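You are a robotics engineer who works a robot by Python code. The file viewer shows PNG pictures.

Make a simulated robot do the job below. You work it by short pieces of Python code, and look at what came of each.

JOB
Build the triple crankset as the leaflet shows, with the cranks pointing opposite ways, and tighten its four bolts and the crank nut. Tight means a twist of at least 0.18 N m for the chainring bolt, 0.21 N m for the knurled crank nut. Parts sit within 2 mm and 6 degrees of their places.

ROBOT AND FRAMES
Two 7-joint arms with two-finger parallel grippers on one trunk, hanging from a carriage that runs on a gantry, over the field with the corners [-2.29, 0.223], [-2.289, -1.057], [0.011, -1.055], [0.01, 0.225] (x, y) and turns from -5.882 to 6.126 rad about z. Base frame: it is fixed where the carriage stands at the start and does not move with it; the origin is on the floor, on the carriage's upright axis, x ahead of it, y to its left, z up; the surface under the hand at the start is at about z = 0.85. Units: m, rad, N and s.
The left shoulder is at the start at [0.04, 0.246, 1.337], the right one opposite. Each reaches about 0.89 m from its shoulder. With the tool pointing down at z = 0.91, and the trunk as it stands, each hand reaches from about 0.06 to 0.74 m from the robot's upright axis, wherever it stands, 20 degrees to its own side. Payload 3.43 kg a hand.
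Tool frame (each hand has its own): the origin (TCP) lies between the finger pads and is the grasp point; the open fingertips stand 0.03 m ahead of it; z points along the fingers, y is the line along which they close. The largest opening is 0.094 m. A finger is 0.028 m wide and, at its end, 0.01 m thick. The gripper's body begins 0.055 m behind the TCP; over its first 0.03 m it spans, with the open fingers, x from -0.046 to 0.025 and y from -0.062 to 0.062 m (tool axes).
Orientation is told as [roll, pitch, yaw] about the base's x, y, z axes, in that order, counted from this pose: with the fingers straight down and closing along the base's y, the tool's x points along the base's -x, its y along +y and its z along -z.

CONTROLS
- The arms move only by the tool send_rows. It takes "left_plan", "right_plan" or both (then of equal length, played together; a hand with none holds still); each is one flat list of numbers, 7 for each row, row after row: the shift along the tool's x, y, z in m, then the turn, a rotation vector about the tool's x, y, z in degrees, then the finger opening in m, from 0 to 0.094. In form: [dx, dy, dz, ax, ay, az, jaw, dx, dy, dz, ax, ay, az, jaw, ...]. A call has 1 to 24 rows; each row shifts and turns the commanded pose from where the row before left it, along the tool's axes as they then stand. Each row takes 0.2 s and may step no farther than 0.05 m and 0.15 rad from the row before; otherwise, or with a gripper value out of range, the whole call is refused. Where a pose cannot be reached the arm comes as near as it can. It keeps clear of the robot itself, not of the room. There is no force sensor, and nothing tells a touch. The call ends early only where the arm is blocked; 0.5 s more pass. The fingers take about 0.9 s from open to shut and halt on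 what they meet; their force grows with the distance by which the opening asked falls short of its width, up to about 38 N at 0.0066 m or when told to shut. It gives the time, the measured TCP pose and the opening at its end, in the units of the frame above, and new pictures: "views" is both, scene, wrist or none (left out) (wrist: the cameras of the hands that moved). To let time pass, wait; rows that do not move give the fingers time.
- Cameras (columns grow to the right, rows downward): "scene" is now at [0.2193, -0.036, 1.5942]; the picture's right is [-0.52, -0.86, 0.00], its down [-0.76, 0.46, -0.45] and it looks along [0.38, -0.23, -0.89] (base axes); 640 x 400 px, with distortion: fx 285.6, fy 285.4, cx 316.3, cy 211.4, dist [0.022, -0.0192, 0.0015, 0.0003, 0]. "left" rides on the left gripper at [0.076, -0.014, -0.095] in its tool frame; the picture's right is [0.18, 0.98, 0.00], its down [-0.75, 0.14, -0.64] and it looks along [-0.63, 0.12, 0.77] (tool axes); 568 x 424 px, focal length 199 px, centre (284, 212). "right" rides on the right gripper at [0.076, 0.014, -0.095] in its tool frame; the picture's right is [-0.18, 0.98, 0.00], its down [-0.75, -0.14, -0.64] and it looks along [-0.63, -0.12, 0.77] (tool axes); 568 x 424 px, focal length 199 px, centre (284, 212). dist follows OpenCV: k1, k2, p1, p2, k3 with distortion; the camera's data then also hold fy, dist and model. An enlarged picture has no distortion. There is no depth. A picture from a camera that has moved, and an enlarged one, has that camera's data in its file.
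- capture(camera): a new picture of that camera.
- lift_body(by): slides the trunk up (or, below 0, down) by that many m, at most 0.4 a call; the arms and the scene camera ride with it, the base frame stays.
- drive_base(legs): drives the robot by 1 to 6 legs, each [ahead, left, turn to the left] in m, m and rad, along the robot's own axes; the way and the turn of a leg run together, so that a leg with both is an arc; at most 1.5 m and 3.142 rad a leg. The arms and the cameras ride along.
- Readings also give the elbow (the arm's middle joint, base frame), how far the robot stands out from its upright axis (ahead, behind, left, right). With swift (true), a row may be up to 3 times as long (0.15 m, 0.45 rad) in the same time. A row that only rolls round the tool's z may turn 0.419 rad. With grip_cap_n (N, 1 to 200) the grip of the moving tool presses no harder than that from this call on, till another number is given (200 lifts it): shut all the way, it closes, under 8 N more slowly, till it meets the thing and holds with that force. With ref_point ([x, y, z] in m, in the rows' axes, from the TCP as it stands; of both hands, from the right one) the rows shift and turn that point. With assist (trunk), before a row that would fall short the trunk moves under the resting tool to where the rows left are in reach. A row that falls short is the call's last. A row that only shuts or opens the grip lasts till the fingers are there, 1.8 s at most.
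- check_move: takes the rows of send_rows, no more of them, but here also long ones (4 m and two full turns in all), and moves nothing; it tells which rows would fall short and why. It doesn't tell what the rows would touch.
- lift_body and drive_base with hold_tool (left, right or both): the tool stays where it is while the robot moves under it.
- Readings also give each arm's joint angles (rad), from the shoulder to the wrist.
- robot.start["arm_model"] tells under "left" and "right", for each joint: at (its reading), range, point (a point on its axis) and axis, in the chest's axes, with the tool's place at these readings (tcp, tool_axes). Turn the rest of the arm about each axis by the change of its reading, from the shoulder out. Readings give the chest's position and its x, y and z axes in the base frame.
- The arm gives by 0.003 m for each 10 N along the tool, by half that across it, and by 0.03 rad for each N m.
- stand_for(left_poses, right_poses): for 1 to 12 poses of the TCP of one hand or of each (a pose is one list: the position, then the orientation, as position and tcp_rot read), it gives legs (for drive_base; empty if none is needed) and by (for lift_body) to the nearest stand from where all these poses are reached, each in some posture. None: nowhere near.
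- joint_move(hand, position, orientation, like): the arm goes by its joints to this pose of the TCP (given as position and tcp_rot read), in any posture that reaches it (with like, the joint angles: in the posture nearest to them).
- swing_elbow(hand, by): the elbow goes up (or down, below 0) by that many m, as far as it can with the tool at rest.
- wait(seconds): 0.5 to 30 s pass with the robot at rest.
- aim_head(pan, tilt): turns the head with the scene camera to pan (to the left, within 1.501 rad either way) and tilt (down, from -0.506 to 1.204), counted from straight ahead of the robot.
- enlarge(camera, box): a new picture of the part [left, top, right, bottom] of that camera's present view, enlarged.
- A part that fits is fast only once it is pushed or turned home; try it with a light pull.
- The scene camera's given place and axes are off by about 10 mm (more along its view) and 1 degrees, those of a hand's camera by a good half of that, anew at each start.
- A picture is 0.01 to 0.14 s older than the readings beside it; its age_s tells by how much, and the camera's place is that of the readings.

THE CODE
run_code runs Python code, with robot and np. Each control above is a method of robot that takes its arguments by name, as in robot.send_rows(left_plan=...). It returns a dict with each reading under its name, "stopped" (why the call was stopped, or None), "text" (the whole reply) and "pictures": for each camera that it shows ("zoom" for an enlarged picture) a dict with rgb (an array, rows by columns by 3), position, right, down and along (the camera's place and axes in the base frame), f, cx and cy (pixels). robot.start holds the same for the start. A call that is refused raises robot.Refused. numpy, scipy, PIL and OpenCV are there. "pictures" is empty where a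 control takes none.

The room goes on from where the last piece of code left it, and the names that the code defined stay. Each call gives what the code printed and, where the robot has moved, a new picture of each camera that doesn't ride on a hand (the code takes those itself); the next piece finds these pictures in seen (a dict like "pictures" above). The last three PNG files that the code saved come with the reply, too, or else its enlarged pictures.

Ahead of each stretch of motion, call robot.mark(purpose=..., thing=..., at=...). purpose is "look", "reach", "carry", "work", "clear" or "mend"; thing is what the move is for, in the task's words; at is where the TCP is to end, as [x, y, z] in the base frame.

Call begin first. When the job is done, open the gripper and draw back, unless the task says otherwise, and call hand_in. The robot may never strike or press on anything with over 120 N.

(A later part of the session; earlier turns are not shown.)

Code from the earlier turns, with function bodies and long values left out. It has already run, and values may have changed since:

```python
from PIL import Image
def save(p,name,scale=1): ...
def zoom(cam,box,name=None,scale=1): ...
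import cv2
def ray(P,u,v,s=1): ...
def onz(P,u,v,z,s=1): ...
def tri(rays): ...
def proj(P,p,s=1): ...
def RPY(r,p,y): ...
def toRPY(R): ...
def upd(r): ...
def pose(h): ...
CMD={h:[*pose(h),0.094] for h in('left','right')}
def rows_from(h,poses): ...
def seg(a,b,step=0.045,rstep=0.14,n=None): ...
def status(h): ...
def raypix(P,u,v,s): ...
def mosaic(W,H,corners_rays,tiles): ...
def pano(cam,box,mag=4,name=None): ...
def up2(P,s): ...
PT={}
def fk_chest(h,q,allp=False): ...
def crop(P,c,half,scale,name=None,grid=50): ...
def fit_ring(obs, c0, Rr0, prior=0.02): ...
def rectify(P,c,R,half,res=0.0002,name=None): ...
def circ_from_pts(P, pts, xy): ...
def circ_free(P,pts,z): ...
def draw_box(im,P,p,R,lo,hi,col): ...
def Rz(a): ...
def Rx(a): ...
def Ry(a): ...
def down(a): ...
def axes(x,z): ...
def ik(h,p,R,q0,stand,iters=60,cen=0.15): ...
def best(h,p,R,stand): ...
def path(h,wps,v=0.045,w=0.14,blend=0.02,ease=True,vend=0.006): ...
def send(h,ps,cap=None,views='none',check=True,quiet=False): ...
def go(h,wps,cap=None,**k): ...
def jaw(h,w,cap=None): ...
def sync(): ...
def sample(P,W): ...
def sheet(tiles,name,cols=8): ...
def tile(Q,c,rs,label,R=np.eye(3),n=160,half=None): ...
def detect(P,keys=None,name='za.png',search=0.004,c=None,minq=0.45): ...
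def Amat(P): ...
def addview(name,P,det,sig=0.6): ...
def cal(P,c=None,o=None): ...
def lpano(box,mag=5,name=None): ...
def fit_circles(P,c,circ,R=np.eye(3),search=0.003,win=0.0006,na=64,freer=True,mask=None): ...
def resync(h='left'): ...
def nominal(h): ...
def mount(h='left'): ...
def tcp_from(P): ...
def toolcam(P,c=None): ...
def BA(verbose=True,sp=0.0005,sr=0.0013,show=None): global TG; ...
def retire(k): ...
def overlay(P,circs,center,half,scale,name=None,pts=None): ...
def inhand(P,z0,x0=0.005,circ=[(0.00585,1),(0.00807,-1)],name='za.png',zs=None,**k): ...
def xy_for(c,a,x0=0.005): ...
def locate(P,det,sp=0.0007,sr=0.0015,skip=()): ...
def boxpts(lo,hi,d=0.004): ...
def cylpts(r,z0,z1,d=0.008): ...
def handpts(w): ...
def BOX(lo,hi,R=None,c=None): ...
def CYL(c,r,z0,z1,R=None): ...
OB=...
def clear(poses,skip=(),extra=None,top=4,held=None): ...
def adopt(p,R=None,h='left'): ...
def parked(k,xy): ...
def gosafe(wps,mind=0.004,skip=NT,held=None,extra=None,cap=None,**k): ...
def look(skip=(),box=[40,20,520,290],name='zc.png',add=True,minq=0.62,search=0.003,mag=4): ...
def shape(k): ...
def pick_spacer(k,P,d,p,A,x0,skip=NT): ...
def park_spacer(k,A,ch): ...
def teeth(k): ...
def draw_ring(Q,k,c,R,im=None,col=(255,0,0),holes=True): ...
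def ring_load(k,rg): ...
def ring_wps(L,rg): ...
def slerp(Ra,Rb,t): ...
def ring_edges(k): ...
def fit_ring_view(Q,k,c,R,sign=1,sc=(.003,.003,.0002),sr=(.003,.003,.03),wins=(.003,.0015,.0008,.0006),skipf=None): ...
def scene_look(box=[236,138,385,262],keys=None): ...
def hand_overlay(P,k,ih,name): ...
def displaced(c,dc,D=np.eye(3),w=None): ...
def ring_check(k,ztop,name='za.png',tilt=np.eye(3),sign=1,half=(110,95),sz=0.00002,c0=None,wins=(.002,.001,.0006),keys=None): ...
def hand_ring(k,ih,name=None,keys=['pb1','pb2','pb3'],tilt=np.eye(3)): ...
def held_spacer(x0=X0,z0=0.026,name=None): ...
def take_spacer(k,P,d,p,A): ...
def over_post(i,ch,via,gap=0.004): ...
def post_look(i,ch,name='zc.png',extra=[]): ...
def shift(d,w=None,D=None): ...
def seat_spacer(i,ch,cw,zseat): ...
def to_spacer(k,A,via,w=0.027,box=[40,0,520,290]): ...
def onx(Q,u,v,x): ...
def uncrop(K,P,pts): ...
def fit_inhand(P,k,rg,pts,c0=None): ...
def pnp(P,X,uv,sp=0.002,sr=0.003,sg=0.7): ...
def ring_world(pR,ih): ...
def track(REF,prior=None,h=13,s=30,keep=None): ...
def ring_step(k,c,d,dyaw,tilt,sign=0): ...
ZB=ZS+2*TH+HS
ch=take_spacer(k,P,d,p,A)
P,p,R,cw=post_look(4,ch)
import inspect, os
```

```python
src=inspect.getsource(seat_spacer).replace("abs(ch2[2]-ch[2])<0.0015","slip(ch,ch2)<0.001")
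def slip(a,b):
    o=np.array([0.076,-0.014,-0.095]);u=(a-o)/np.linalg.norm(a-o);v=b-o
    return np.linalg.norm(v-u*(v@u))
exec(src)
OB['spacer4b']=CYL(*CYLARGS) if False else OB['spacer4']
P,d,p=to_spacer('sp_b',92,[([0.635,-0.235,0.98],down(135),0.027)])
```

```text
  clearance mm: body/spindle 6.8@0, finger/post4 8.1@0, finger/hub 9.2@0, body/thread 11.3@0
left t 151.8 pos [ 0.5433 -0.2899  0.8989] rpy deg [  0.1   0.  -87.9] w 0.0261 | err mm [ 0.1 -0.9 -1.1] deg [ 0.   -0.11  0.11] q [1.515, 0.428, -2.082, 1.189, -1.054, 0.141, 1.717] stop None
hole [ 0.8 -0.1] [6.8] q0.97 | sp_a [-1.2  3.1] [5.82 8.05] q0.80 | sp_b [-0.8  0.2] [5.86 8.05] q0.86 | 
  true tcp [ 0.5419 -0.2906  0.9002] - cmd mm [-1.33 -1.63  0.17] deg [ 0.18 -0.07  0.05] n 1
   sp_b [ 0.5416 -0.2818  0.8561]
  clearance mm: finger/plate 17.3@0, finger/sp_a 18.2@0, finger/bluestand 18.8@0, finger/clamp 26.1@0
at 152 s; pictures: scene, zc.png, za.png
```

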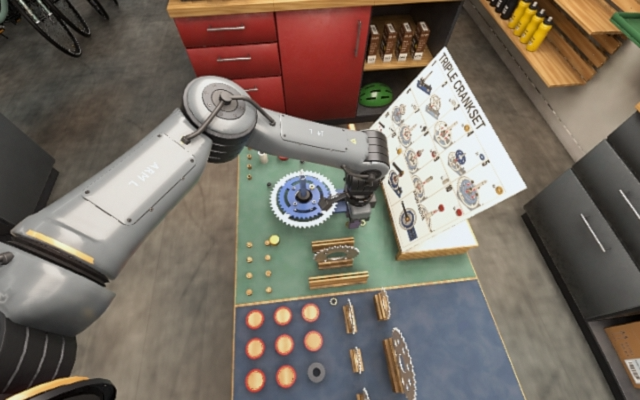

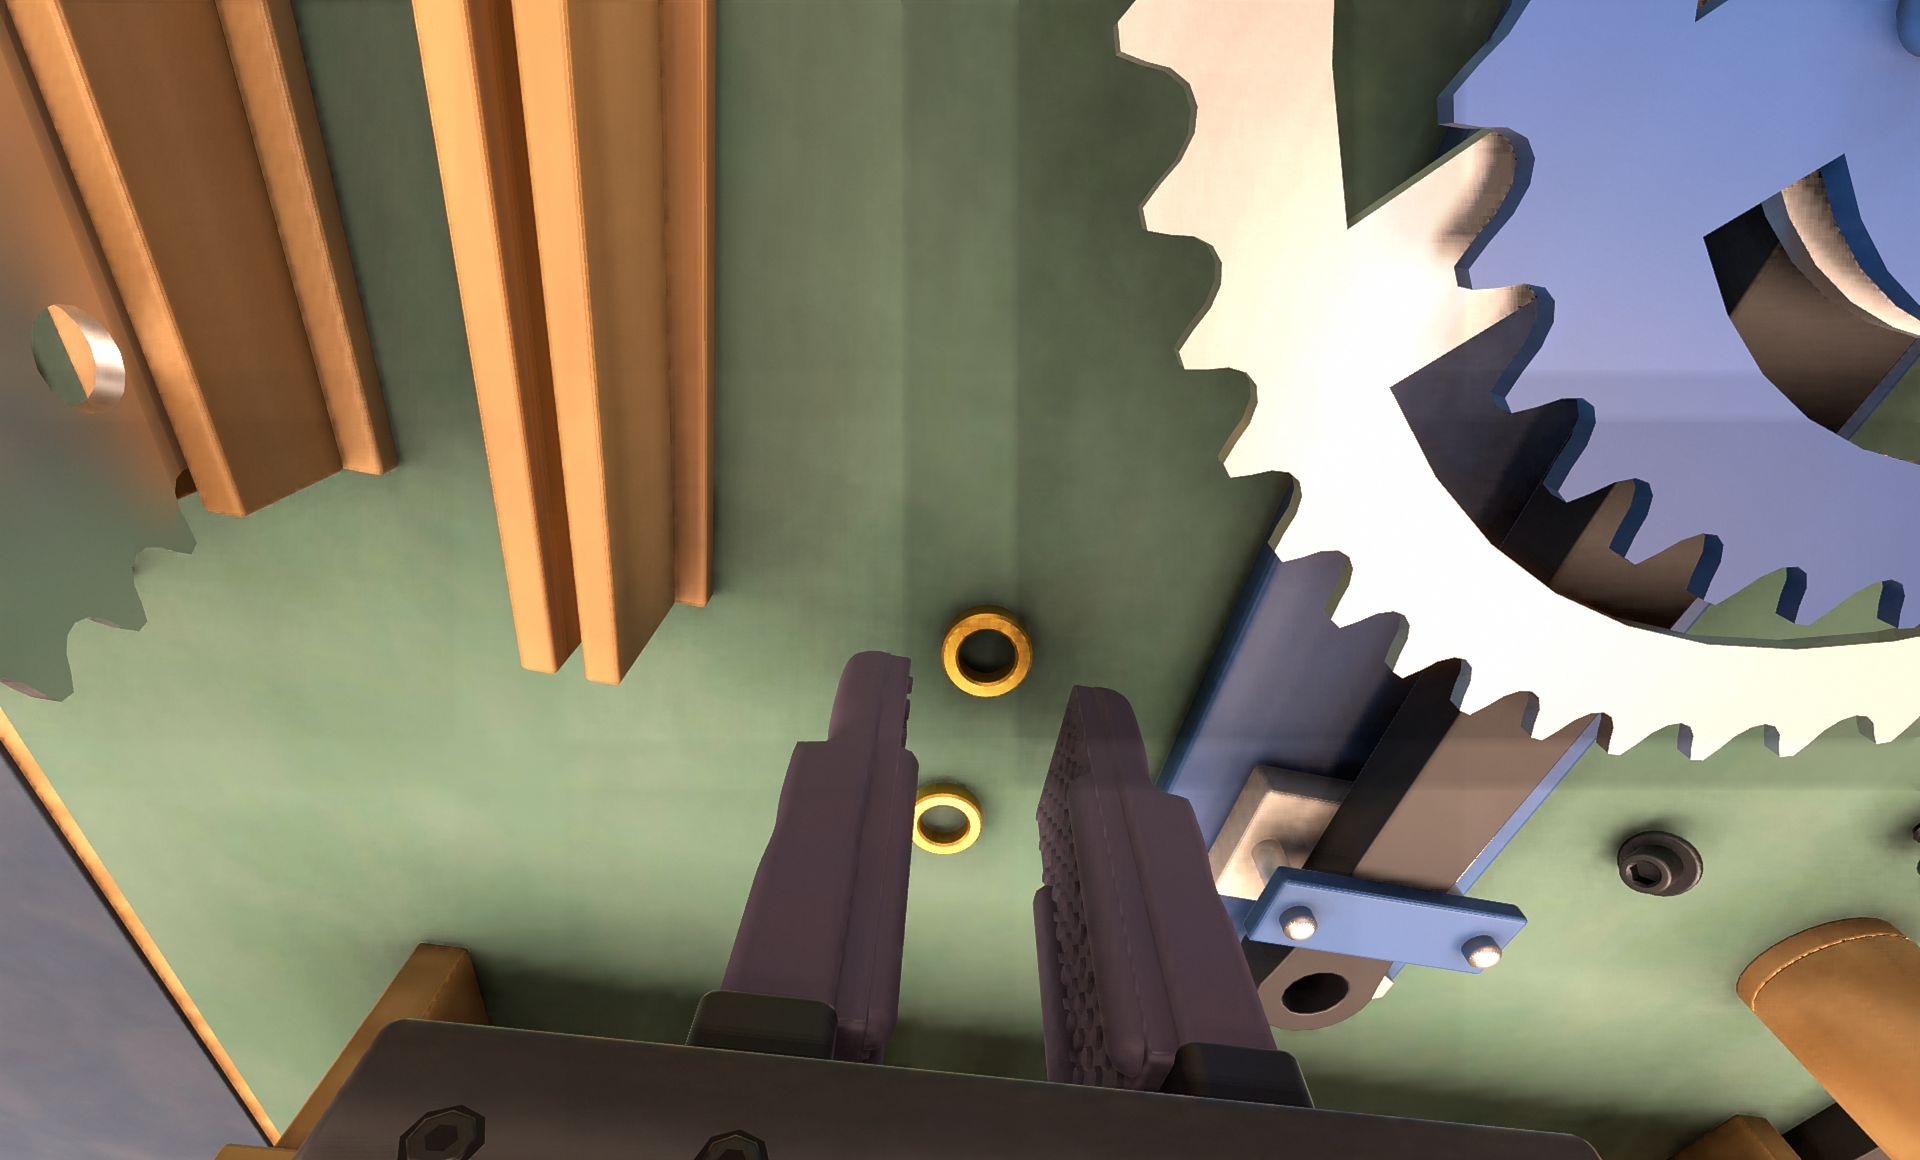

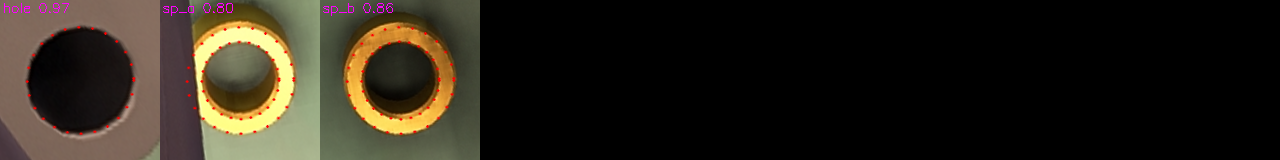

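```python
PT['sp_a']=onz(cal(P),*d['sp_a'],0.8561);print(PT['sp_a'])
# a closer picture of the tilted bolt, taken from here at no cost
lpano([435,195,475,235],6,'zd.png')
ch=take_spacer('sp_b',P,d,p,92)
over_post(3,ch,[([0.56,-0.25,0.97],down(80),0)])
P,p,R,cw=post_look(3,ch)
```

```text
[ 0.5412 -0.3228  0.8561]
  clearance mm: finger/plate 17.3@2, finger/sp_a 17.8@2, finger/bluestand 18.8@5, finger/clamp 26.1@1
left t 152.6 pos [ 0.5431 -0.2876  0.8806] rpy deg [  0.1   0.  -87.9] w 0.0261 | err mm [ 1.2  1.2 -1. ] deg [ 0.   -0.11  0.11] q [1.478, 0.415, -2.087, 1.152, -1.028, 0.134, 1.702] stop None
left t 154.0 pos [ 0.5432 -0.2875  0.8806] rpy deg [  0.1   0.  -87.9] w 0.0155 | err mm [ 1.3  1.3 -1. ] deg [ 0.   -0.11  0.11] q [1.478, 0.415, -2.087, 1.152, -1.028, 0.134, 1.702] stop None
  held [ 0.0059 -0.0002  0.0261] q 0.63 [5.83 8.05]
  clearance mm: body/spindle 6.8@14, finger/hub 9.7@17, body/thread 11.3@13, finger/blueseat 11.6@17
left t 156.1 pos [ 0.5979 -0.1904  0.943 ] rpy deg [   0.2   -0.2 -113.8] w 0.0155 | err mm [ 3.3  2.  -0.6] deg [-0.28 -0.06  0.15] q [1.707, 0.728, -2.215, 1.477, -1.023, 0.148, 1.211] stop None
post1 [0.2 0.7] [3.54 4.61] q0.76 | post2 [0.3 0.7] [3.6  4.55] q0.95 | post4 [0.3 0.9] [3.56 4.56] q0.95 | 
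  true tcp [ 0.5964 -0.191   0.9439] - cmd mm [1.7  1.4  0.27] deg [-0.23 -0.16  0.18] n 3
  spacer - post mm [1.76 1.3 ] gap 4.25
at 156 s; pictures: scene, zc.png, za.png, zb.png
```

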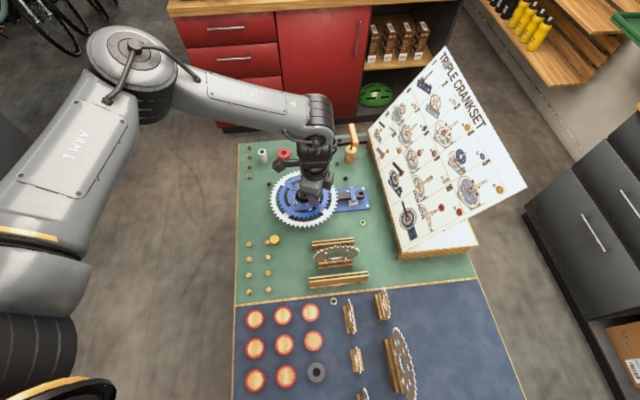

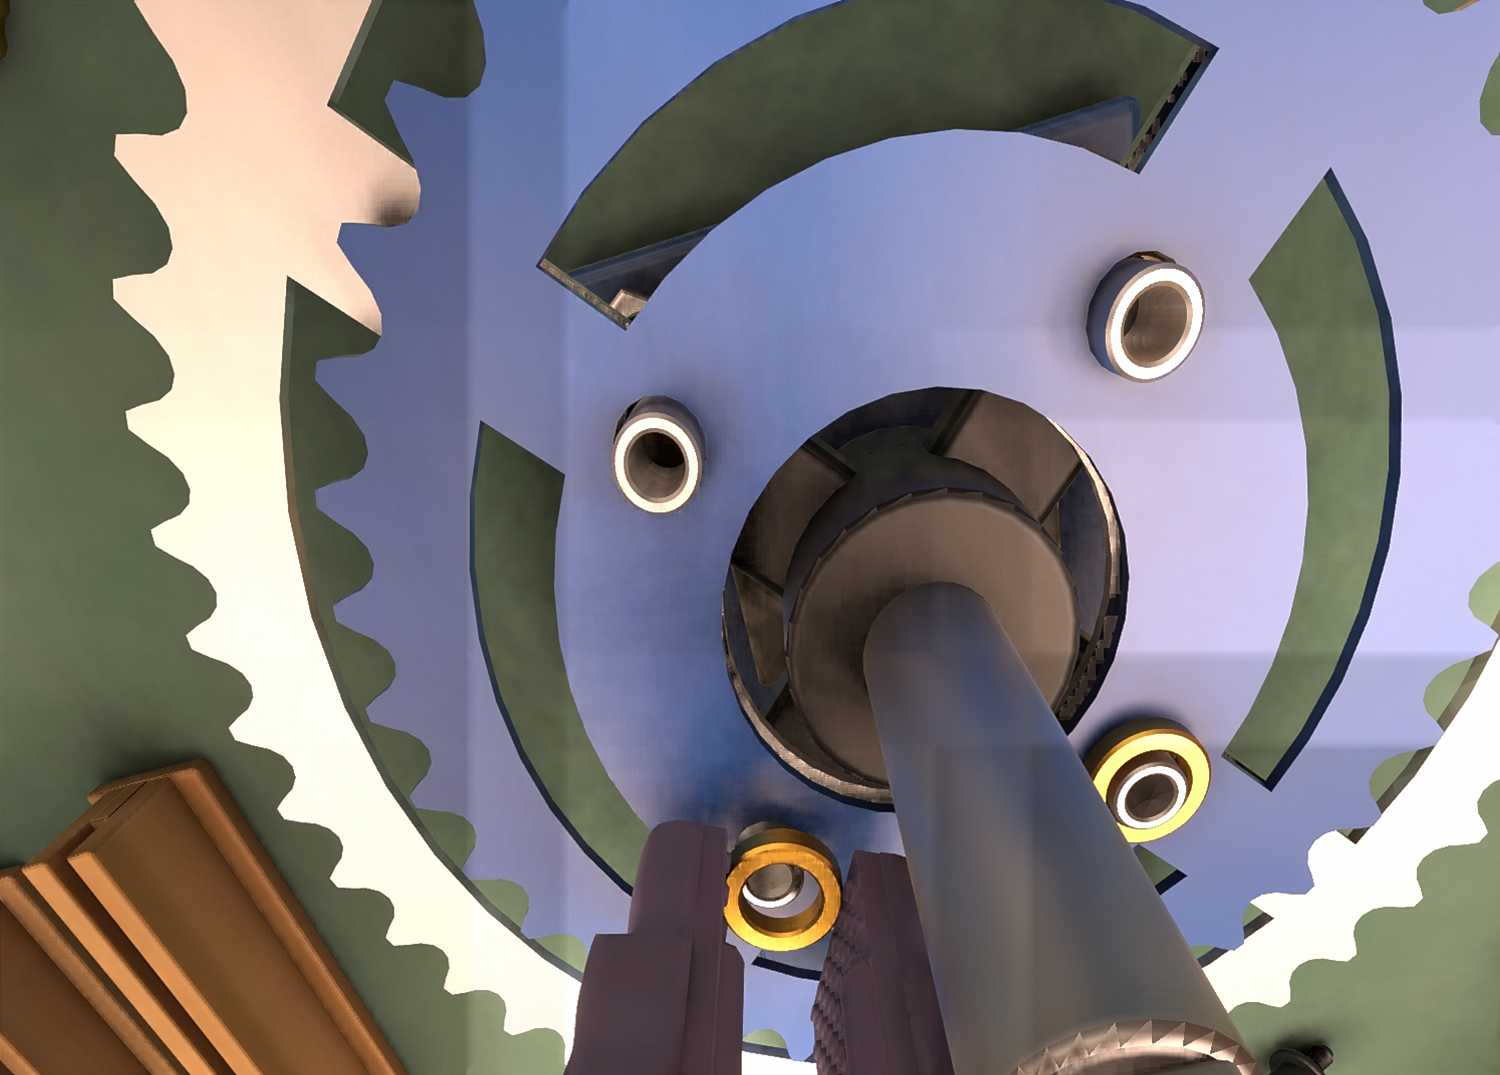

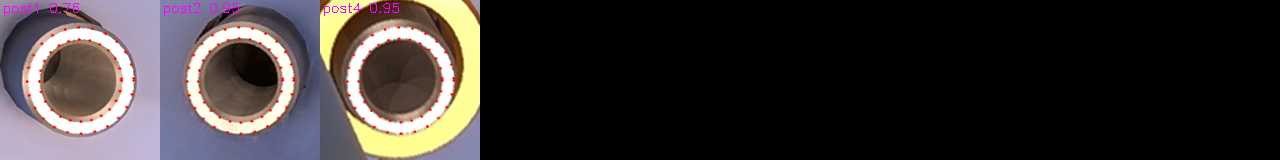

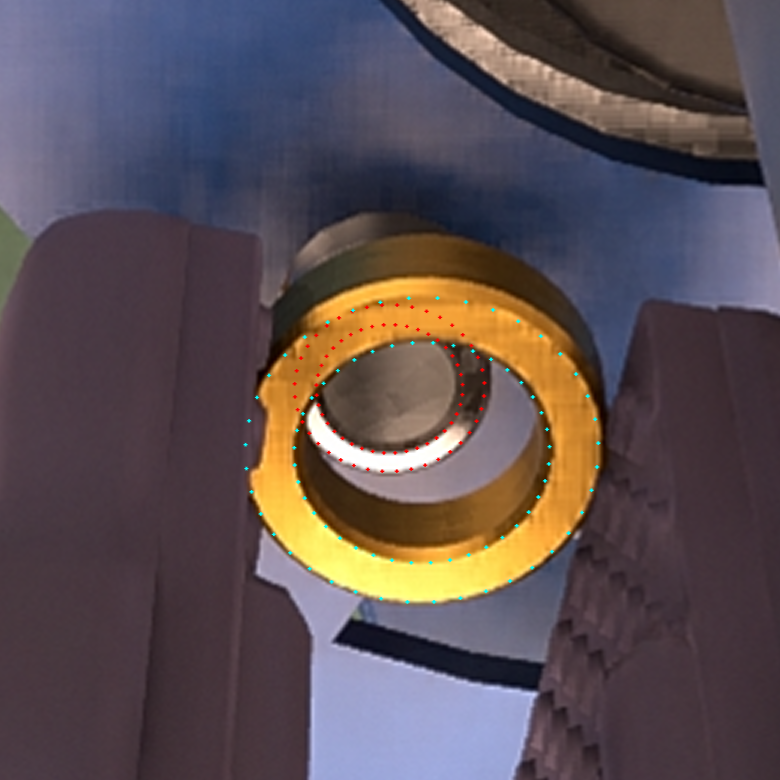

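```python
seat_spacer(3,ch,cw,ZB)
```

```text
post1 [-0.6  0.4] [3.46 4.67] q0.62 | post2 [-0.2  0.3] [3.59 4.54] q0.93 | post4 [-0.4  0.7] [3.52 4.53] q0.65 | 
  true tcp [ 0.5933 -0.193   0.9402] - cmd mm [ 0.38  0.74 -0.15] deg [-0.16 -0.08  0.12] n 3
  spacer - post mm [-1.35 -0.63] gap 0.58
post1 [0.4 1.3] [3.36 4.77] q0.76 | post2 [0.9 1.1] [3.59 4.54] q0.89 | post4 [0.8 1.4] [3.55 4.54] q0.79 | 
  true tcp [ 0.5944 -0.192   0.9402] - cmd mm [ 0.17  1.03 -0.14] deg [-0.2  -0.13  0.12] n 3
  spacer - post mm [-0.19  0.27] gap 0.59
left t 158.2 pos [ 0.5969 -0.191   0.9329] rpy deg [   0.2   -0.2 -113.7] w 0.0155 | err mm [ 2.6  2.2 -0.9] deg [-0.28 -0.06  0.26] q [1.682, 0.717, -2.213, 1.461, -1.009, 0.14, 1.211] stop None
  held [ 0.0071 -0.0003  0.0243] q 0.90 [5.87 8.01]
post1 [0.7 1.1] [3.37 4.8 ] q0.76 | post2 [0.8 1. ] [3.61 4.57] q0.86 | post4 [0.9 1. ] [3.56 4.56] q0.76 | 
  true tcp [ 0.5944 -0.1927  0.9333] - cmd mm [ 0.11  0.56 -0.48] deg [-0.15 -0.13  0.1 ] n 3
  spacer - post mm [-0.15 -0.31] gap -6.34
left t 158.8 pos [ 0.5969 -0.1907  0.9327] rpy deg [   0.2   -0.2 -114.2] w 0.0257 | err mm [ 2.6  2.5 -1.1] deg [-0.25 -0.14 -0.25] q [1.682, 0.717, -2.213, 1.461, -1.007, 0.14, 1.203] stop None
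at 159 s; pictures: scene, za.png, zb.png, zc.png
```

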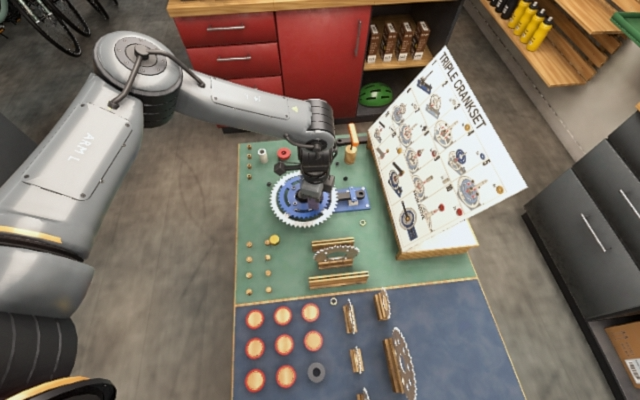

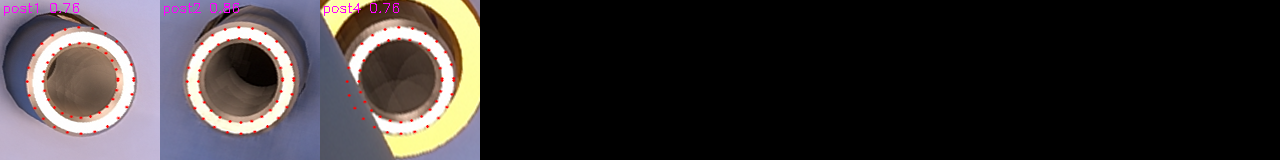

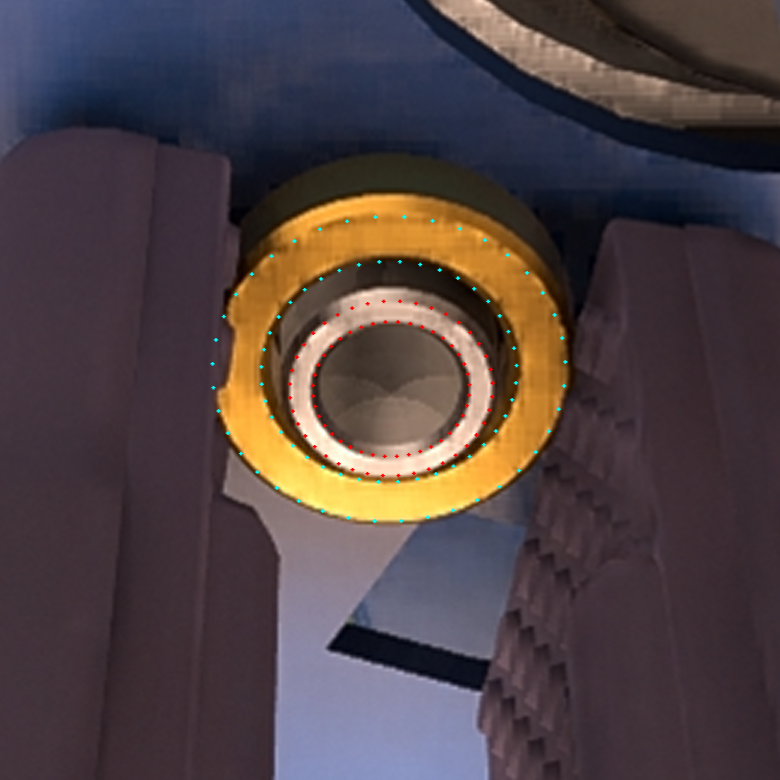

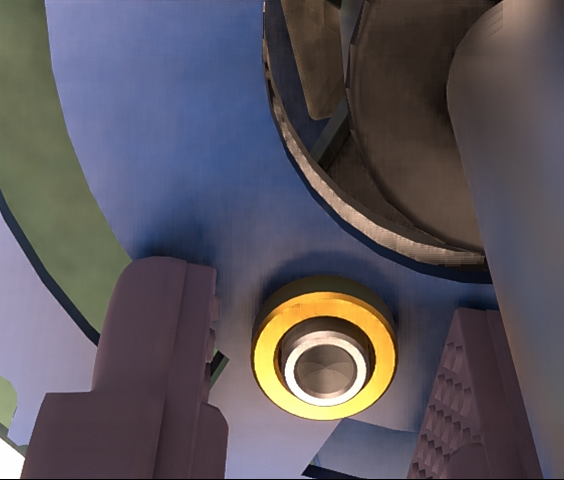

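```python
P,d,p=to_spacer('sp_a',90,[([0.575,-0.24,0.975],down(75),0.027)])
```

```text
clearance mm: body/spindle 7.1@0, finger/post3 8.3@0, finger/hub 9.6@0, body/thread 11.6@0
left t 161.0 pos [ 0.5418 -0.3292  0.9015] rpy deg [ -0.1  -0.  -90.1] w 0.0267 | err mm [0.6 0.6 1.5] deg [ 0.    0.06 -0.13] q [1.501, 0.293, -2.107, 0.998, -1.058, 0.232, 1.649] stop None
hole [-0.3  0.4] [6.82] q0.97 | sp_a [-0.2  0.5] [5.83 8.02] q0.78 | 
  true tcp [ 0.5408 -0.3297  0.9005] - cmd mm [-0.46  0.17  0.46] deg [ 0.07 -0.01 -0.24] n 1
   sp_a [ 0.5412 -0.3228  0.8561]
  clearance mm: bump/easel 14.2@0, bump/board 16.0@0, finger/plate 18.5@0, finger/clamp 27.3@0
at 161 s; pictures: scene, zc.png, za.png
```

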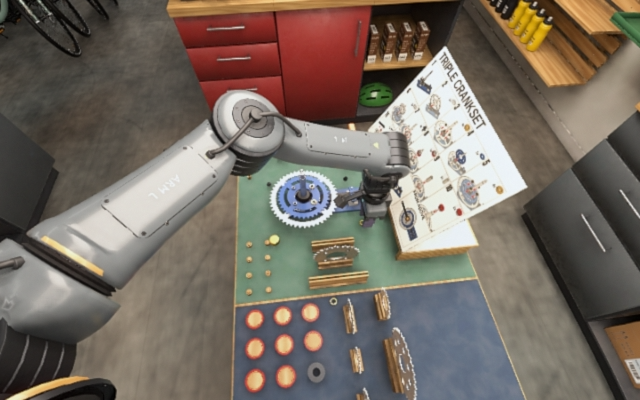

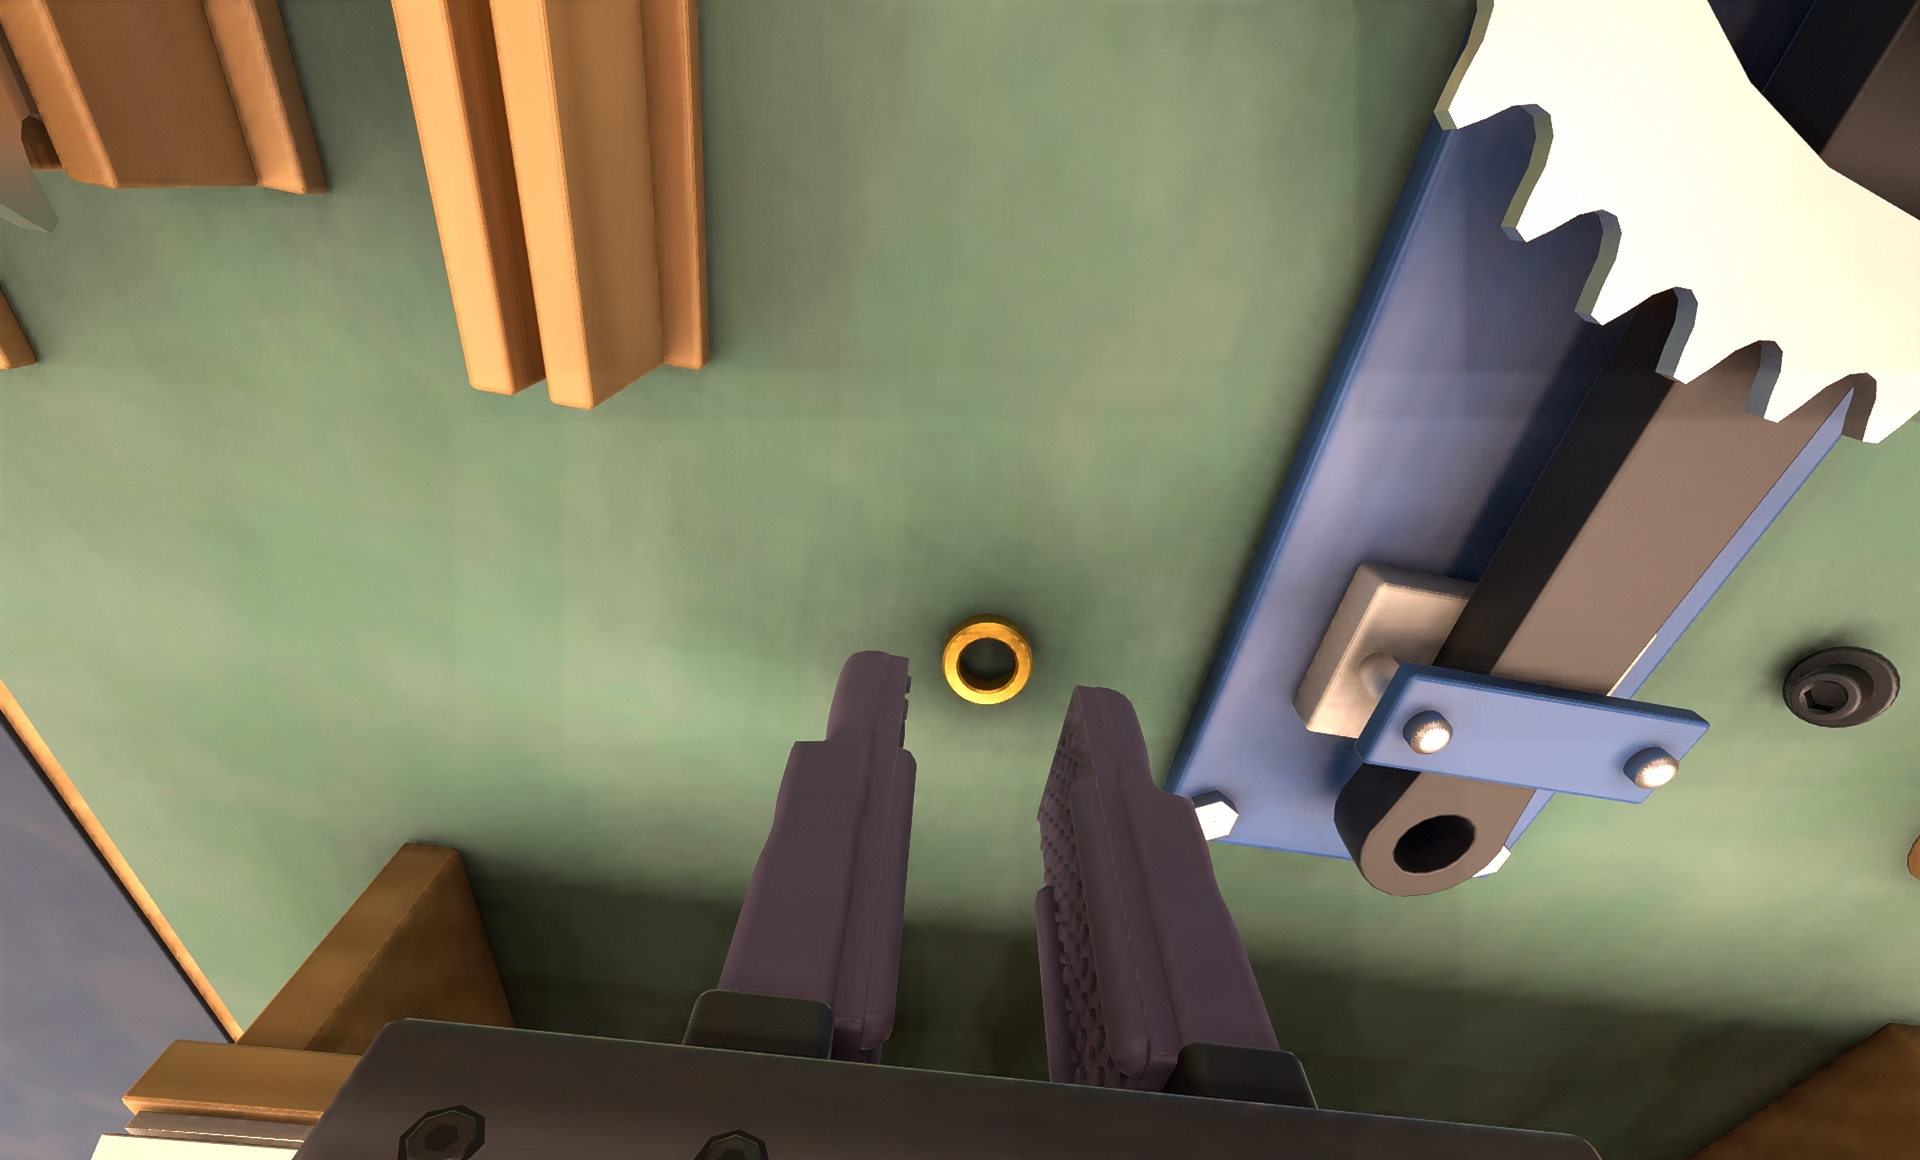

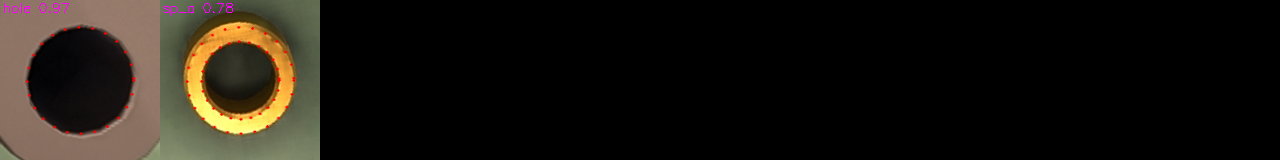

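```python
B4=[]
G=lpano([478,152,522,192],6);G['off']=P['off'];B4.append(cal(G))
ch=take_spacer('sp_a',P,d,p,90)
over_post(2,ch,[([0.545,-0.27,0.972],down(65),0),([0.565,-0.17,0.978],down(5),0)])
P,p,R,cw=post_look(2,ch,name=None)
Image.fromarray(cv2.resize(G['rgb'],None,fx=2.5,fy=2.5,interpolation=cv2.INTER_CUBIC)).save('zd.png')
```

```text
clearance mm: bump/easel 14.0@5, bump/board 15.9@5, finger/plate 18.5@5, finger/clamp 27.3@5
left t 161.8 pos [ 0.5438 -0.3294  0.8802] rpy deg [ -0.1   0.  -90.2] w 0.0267 | err mm [ 2.6  0.4 -1.4] deg [ 0.    0.06 -0.18] q [1.461, 0.269, -2.115, 0.941, -1.033, 0.234, 1.628] stop None
left t 163.2 pos [ 0.5438 -0.3294  0.8802] rpy deg [ -0.1   0.  -90.2] w 0.0163 | err mm [ 2.6  0.4 -1.4] deg [ 0.    0.06 -0.18] q [1.461, 0.269, -2.115, 0.941, -1.033, 0.234, 1.628] stop None
  held [ 0.007  -0.0002  0.0255] q 0.78 [5.43 8.45]
  clearance mm: body/spindle 8.0@36, finger/hub 10.6@39, finger/blueseat 11.0@39, body/thread 12.5@35
left t 167.6 pos [ 0.5933 -0.128   0.941 ] rpy deg [  0.    0.2 156. ] w 0.0163 | err mm [ 3.   2.7 -2. ] deg [-0.07 -0.16  0.02] q [1.684, 0.922, -2.155, 1.637, -1.073, 0.033, -0.414] stop None
post1 [ 2.4 -0.7] [3.57 4.52] q0.77 | post3 [ 2.7 -0.3] [3.53 4.51] q0.57 | post4 [ 2.4 -0.2] [3.57 4.55] q0.87 | 
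  true tcp [ 0.591  -0.1291  0.9418] - cmd mm [ 0.68  1.54 -1.18] deg [-0.06 -0.27  0.15] n 3
  spacer - post mm [0.81 1.53] gap 2.86
at 168 s; pictures: scene, za.png, zb.png, zd.png
```

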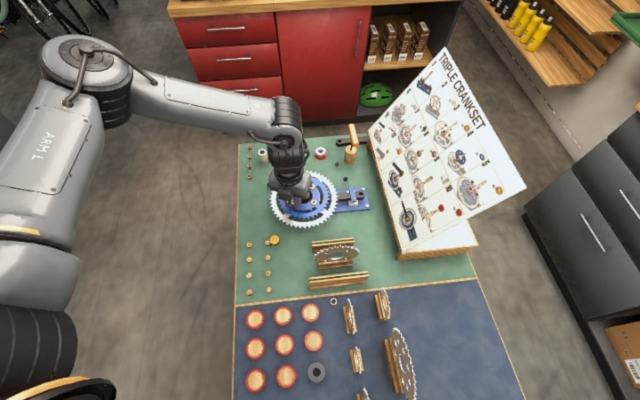

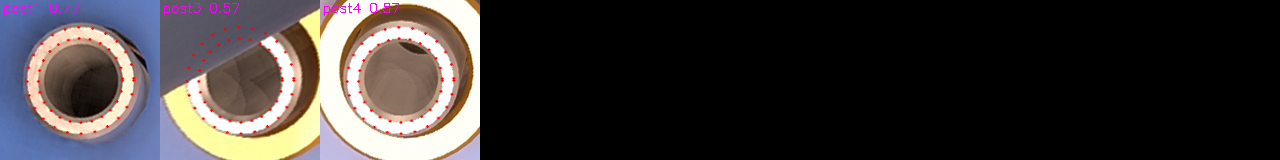

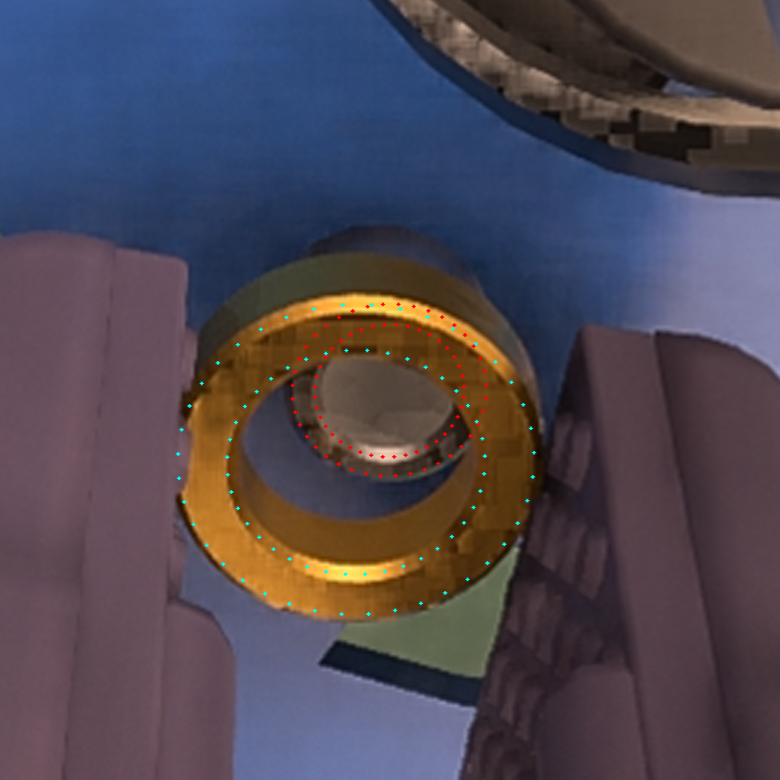

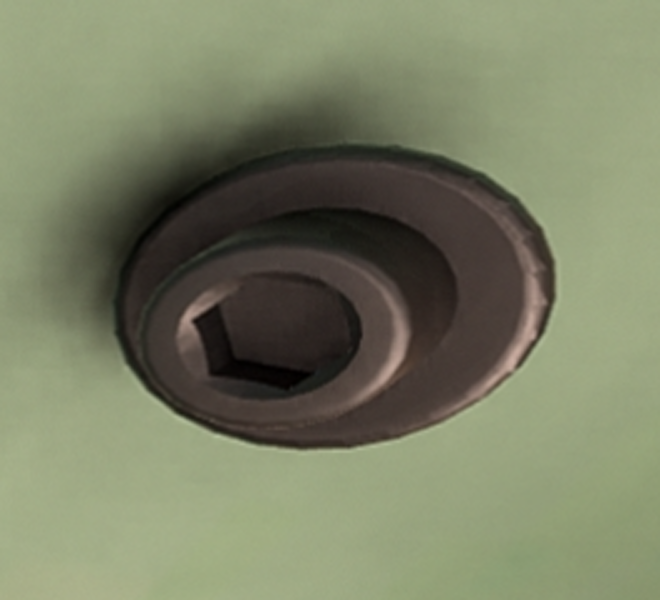

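```python
seat_spacer(2,ch,cw,ZB)
```

```text
post1 [ 1.5 -0.8] [3.6  4.55] q0.77 | post3 [ 1.5 -0.8] [3.49 4.53] q0.69 | post4 [ 1.5 -0.7] [3.58 4.6 ] q0.76 | 
  true tcp [ 0.5901 -0.1315  0.9401] - cmd mm [ 0.6   0.72 -1.  ] deg [-0.15 -0.23  0.16] n 3
  spacer - post mm [-0.09 -0.86] gap 1.18
post1 [ 1.5 -0.8] [3.6  4.55] q0.77 | post3 [ 1.5 -0.8] [3.56 4.54] q0.70 | post4 [ 1.5 -0.7] [3.6  4.57] q0.91 | 
  true tcp [ 0.5901 -0.1315  0.94  ] - cmd mm [ 0.5  -0.16 -0.93] deg [-0.15 -0.24  0.18] n 3
  spacer - post mm [-0.1  -0.89] gap 1.07
post1 [ 1.7 -1.2] [3.58 4.52] q0.80 | post3 [ 2.1 -0.9] [3.52 4.51] q0.61 | post4 [ 1.8 -0.7] [3.57 4.54] q0.89 | 
  true tcp [ 0.5903 -0.1304  0.94  ] - cmd mm [ 0.55  0.01 -0.85] deg [-0.03 -0.24  0.2 ] n 3
  spacer - post mm [0.05 0.23] gap 1.08
left t 170.2 pos [ 0.5917 -0.1296  0.9332] rpy deg [  0.    0.2 156.1] w 0.0163 | err mm [ 2.   1.  -0.6] deg [-0.07 -0.16  0.13] q [1.663, 0.911, -2.155, 1.623, -1.058, 0.028, -0.415] stop None
  held [ 0.0085 -0.0004  0.0233] q 0.52 [5.7  8.23]
post1 [ 2.2 -1. ] [3.55 4.49] q0.77 | post3 [ 2.9 -0.3] [3.51 4.48] q0.62 | post4 [ 2.2 -0.2] [3.55 4.5 ] q0.91 | 
  true tcp [ 0.5902 -0.1304  0.9332] - cmd mm [ 0.52  0.16 -0.57] deg [-0.1  -0.14  0.18] n 3
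  spacer - post mm [-0.05  0.23] gap -5.74
left t 171.0 pos [ 0.5917 -0.1296  0.9332] rpy deg [  0.    0.2 156.1] w 0.0263 | err mm [ 2.   1.  -0.6] deg [-0.07 -0.16  0.13] q [1.663, 0.911, -2.155, 1.623, -1.056, 0.028, -0.415] stop None
at 171 s; pictures: scene, za.png, zb.png, zc.png
```

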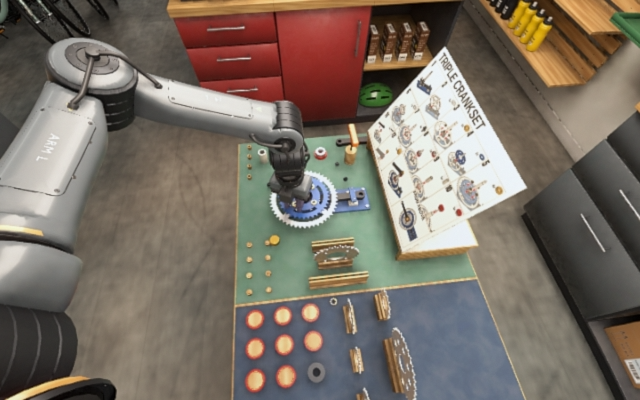

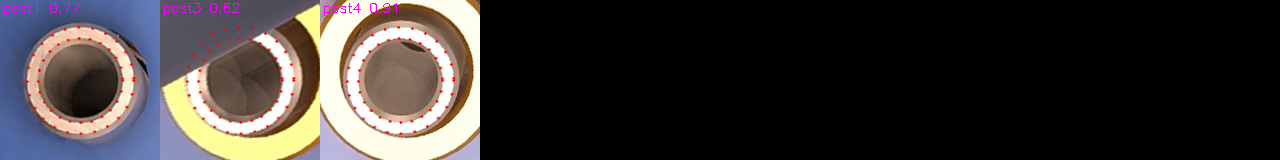

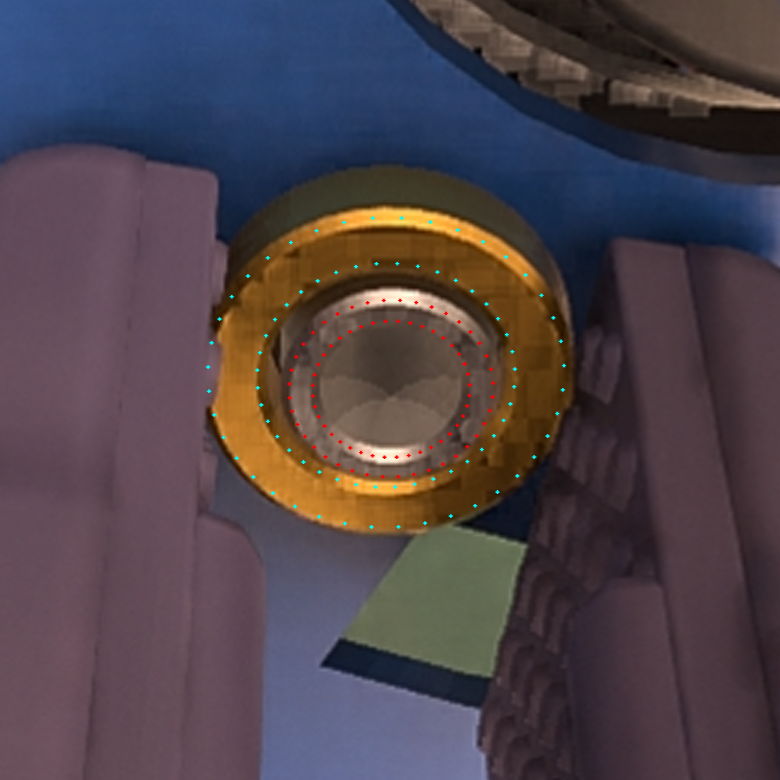

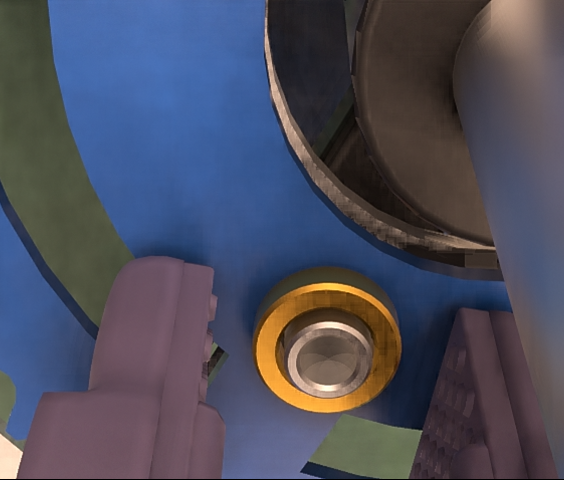

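```python
P,d,p=to_spacer('sp_g',-90,[([0.52,-0.125,0.985],down(-45),0.027),([0.39,-0.145,0.99],down(-80),0.027),([0.335,-0.19,0.975],down(-90),0.027)])
```

```text
clearance mm: body/spindle 8.2@0, finger/post2 8.5@0, finger/hub 10.7@0, finger/bigstand 10.9@25
left t 174.3 pos [ 0.3305 -0.1985  0.8999] rpy deg [-0.4  0.  90. ] w 0.0263 | err mm [ 0.4  1.1 -0.1] deg [ 0.   -0.4   0.01] q [1.553, 0.435, -2.149, 1.957, -1.03, -0.229, -0.812] stop None
sp_g [ 0.6 -1.5] [5.51 8.42] q0.80 | 
  true tcp [ 0.3299 -0.1988  0.9013] - cmd mm [-0.14  0.86  1.27] deg [-0.01 -0.41 -0.05] n 1
   sp_g [ 0.3301 -0.2067  0.8561]
  clearance mm: finger/bigstand 6.7@0, body/spr1 11.3@0, finger/spr1stand 14.3@0, finger/red 17.8@0
at 174 s; pictures: scene, zc.png, za.png
```

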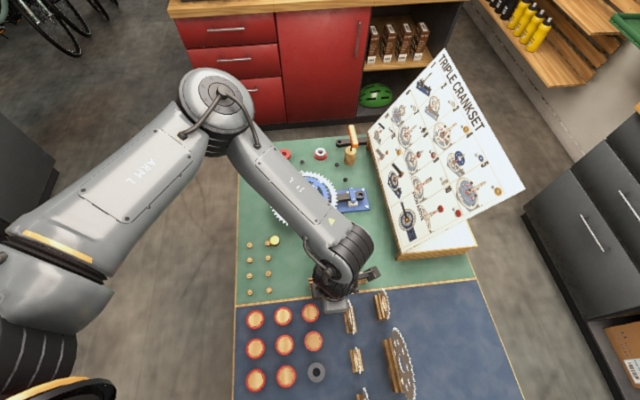

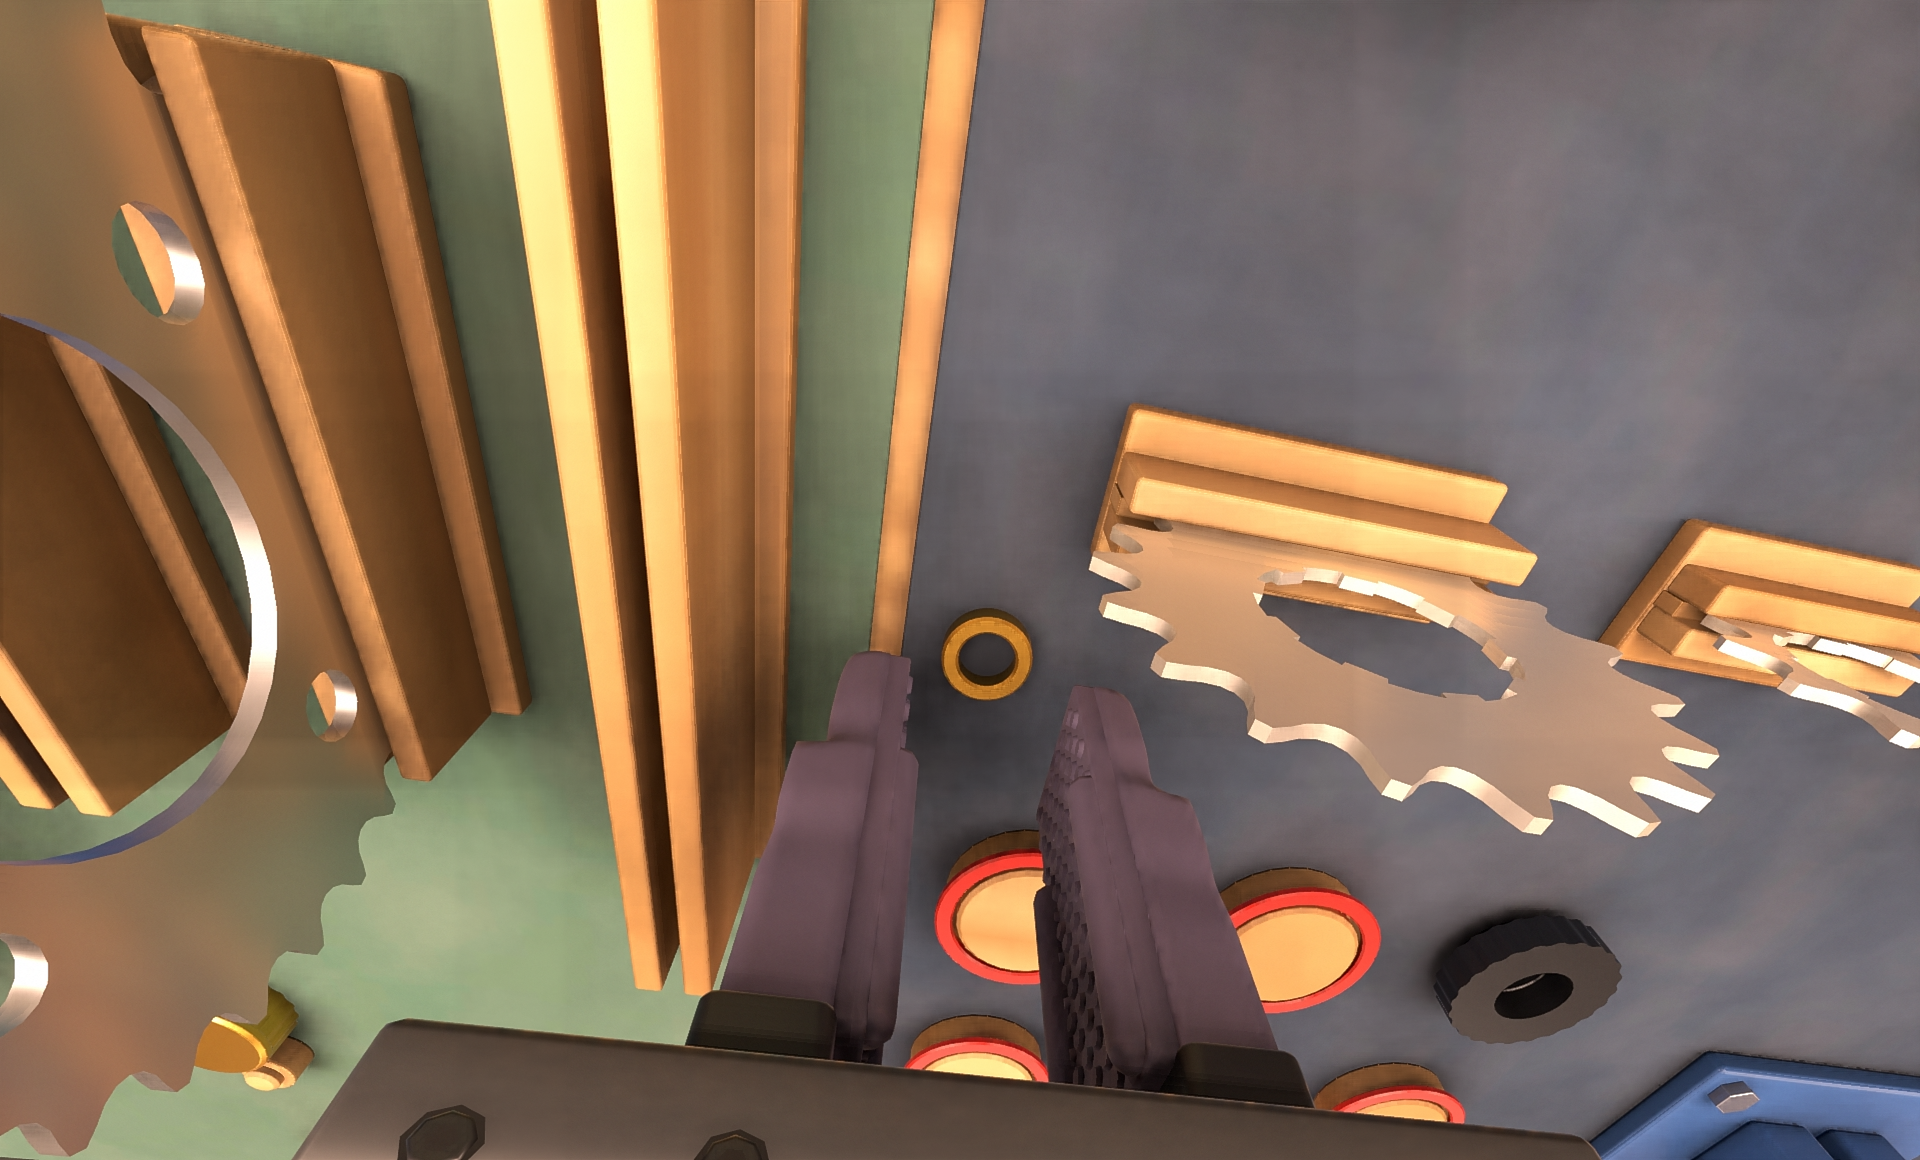

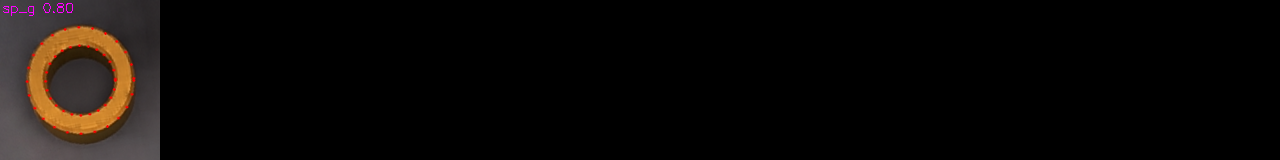

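```python
G=lpano([240,130,310,190],6,'zd.png');G2=lpano([255,0,305,60],6,'zc.png')
Q=cal(P)
for uv in [(870,650),(903,650),(935,0),(985,0),(790,600),(803,0)]: print(uv,onz(Q,*uv,0.851))
```

```text
(870, 650) [ 0.3521 -0.202   0.851 ]
(903, 650) [ 0.3458 -0.2031  0.851 ]
(935, 0) [ 0.3522 -0.2899  0.851 ]
(985, 0) [ 0.3462 -0.291   0.851 ]
(790, 600) [ 0.3676 -0.2094  0.851 ]
(803, 0) [ 0.3682 -0.287   0.851 ]
at 174 s; pictures: zd.png, zc.png
```

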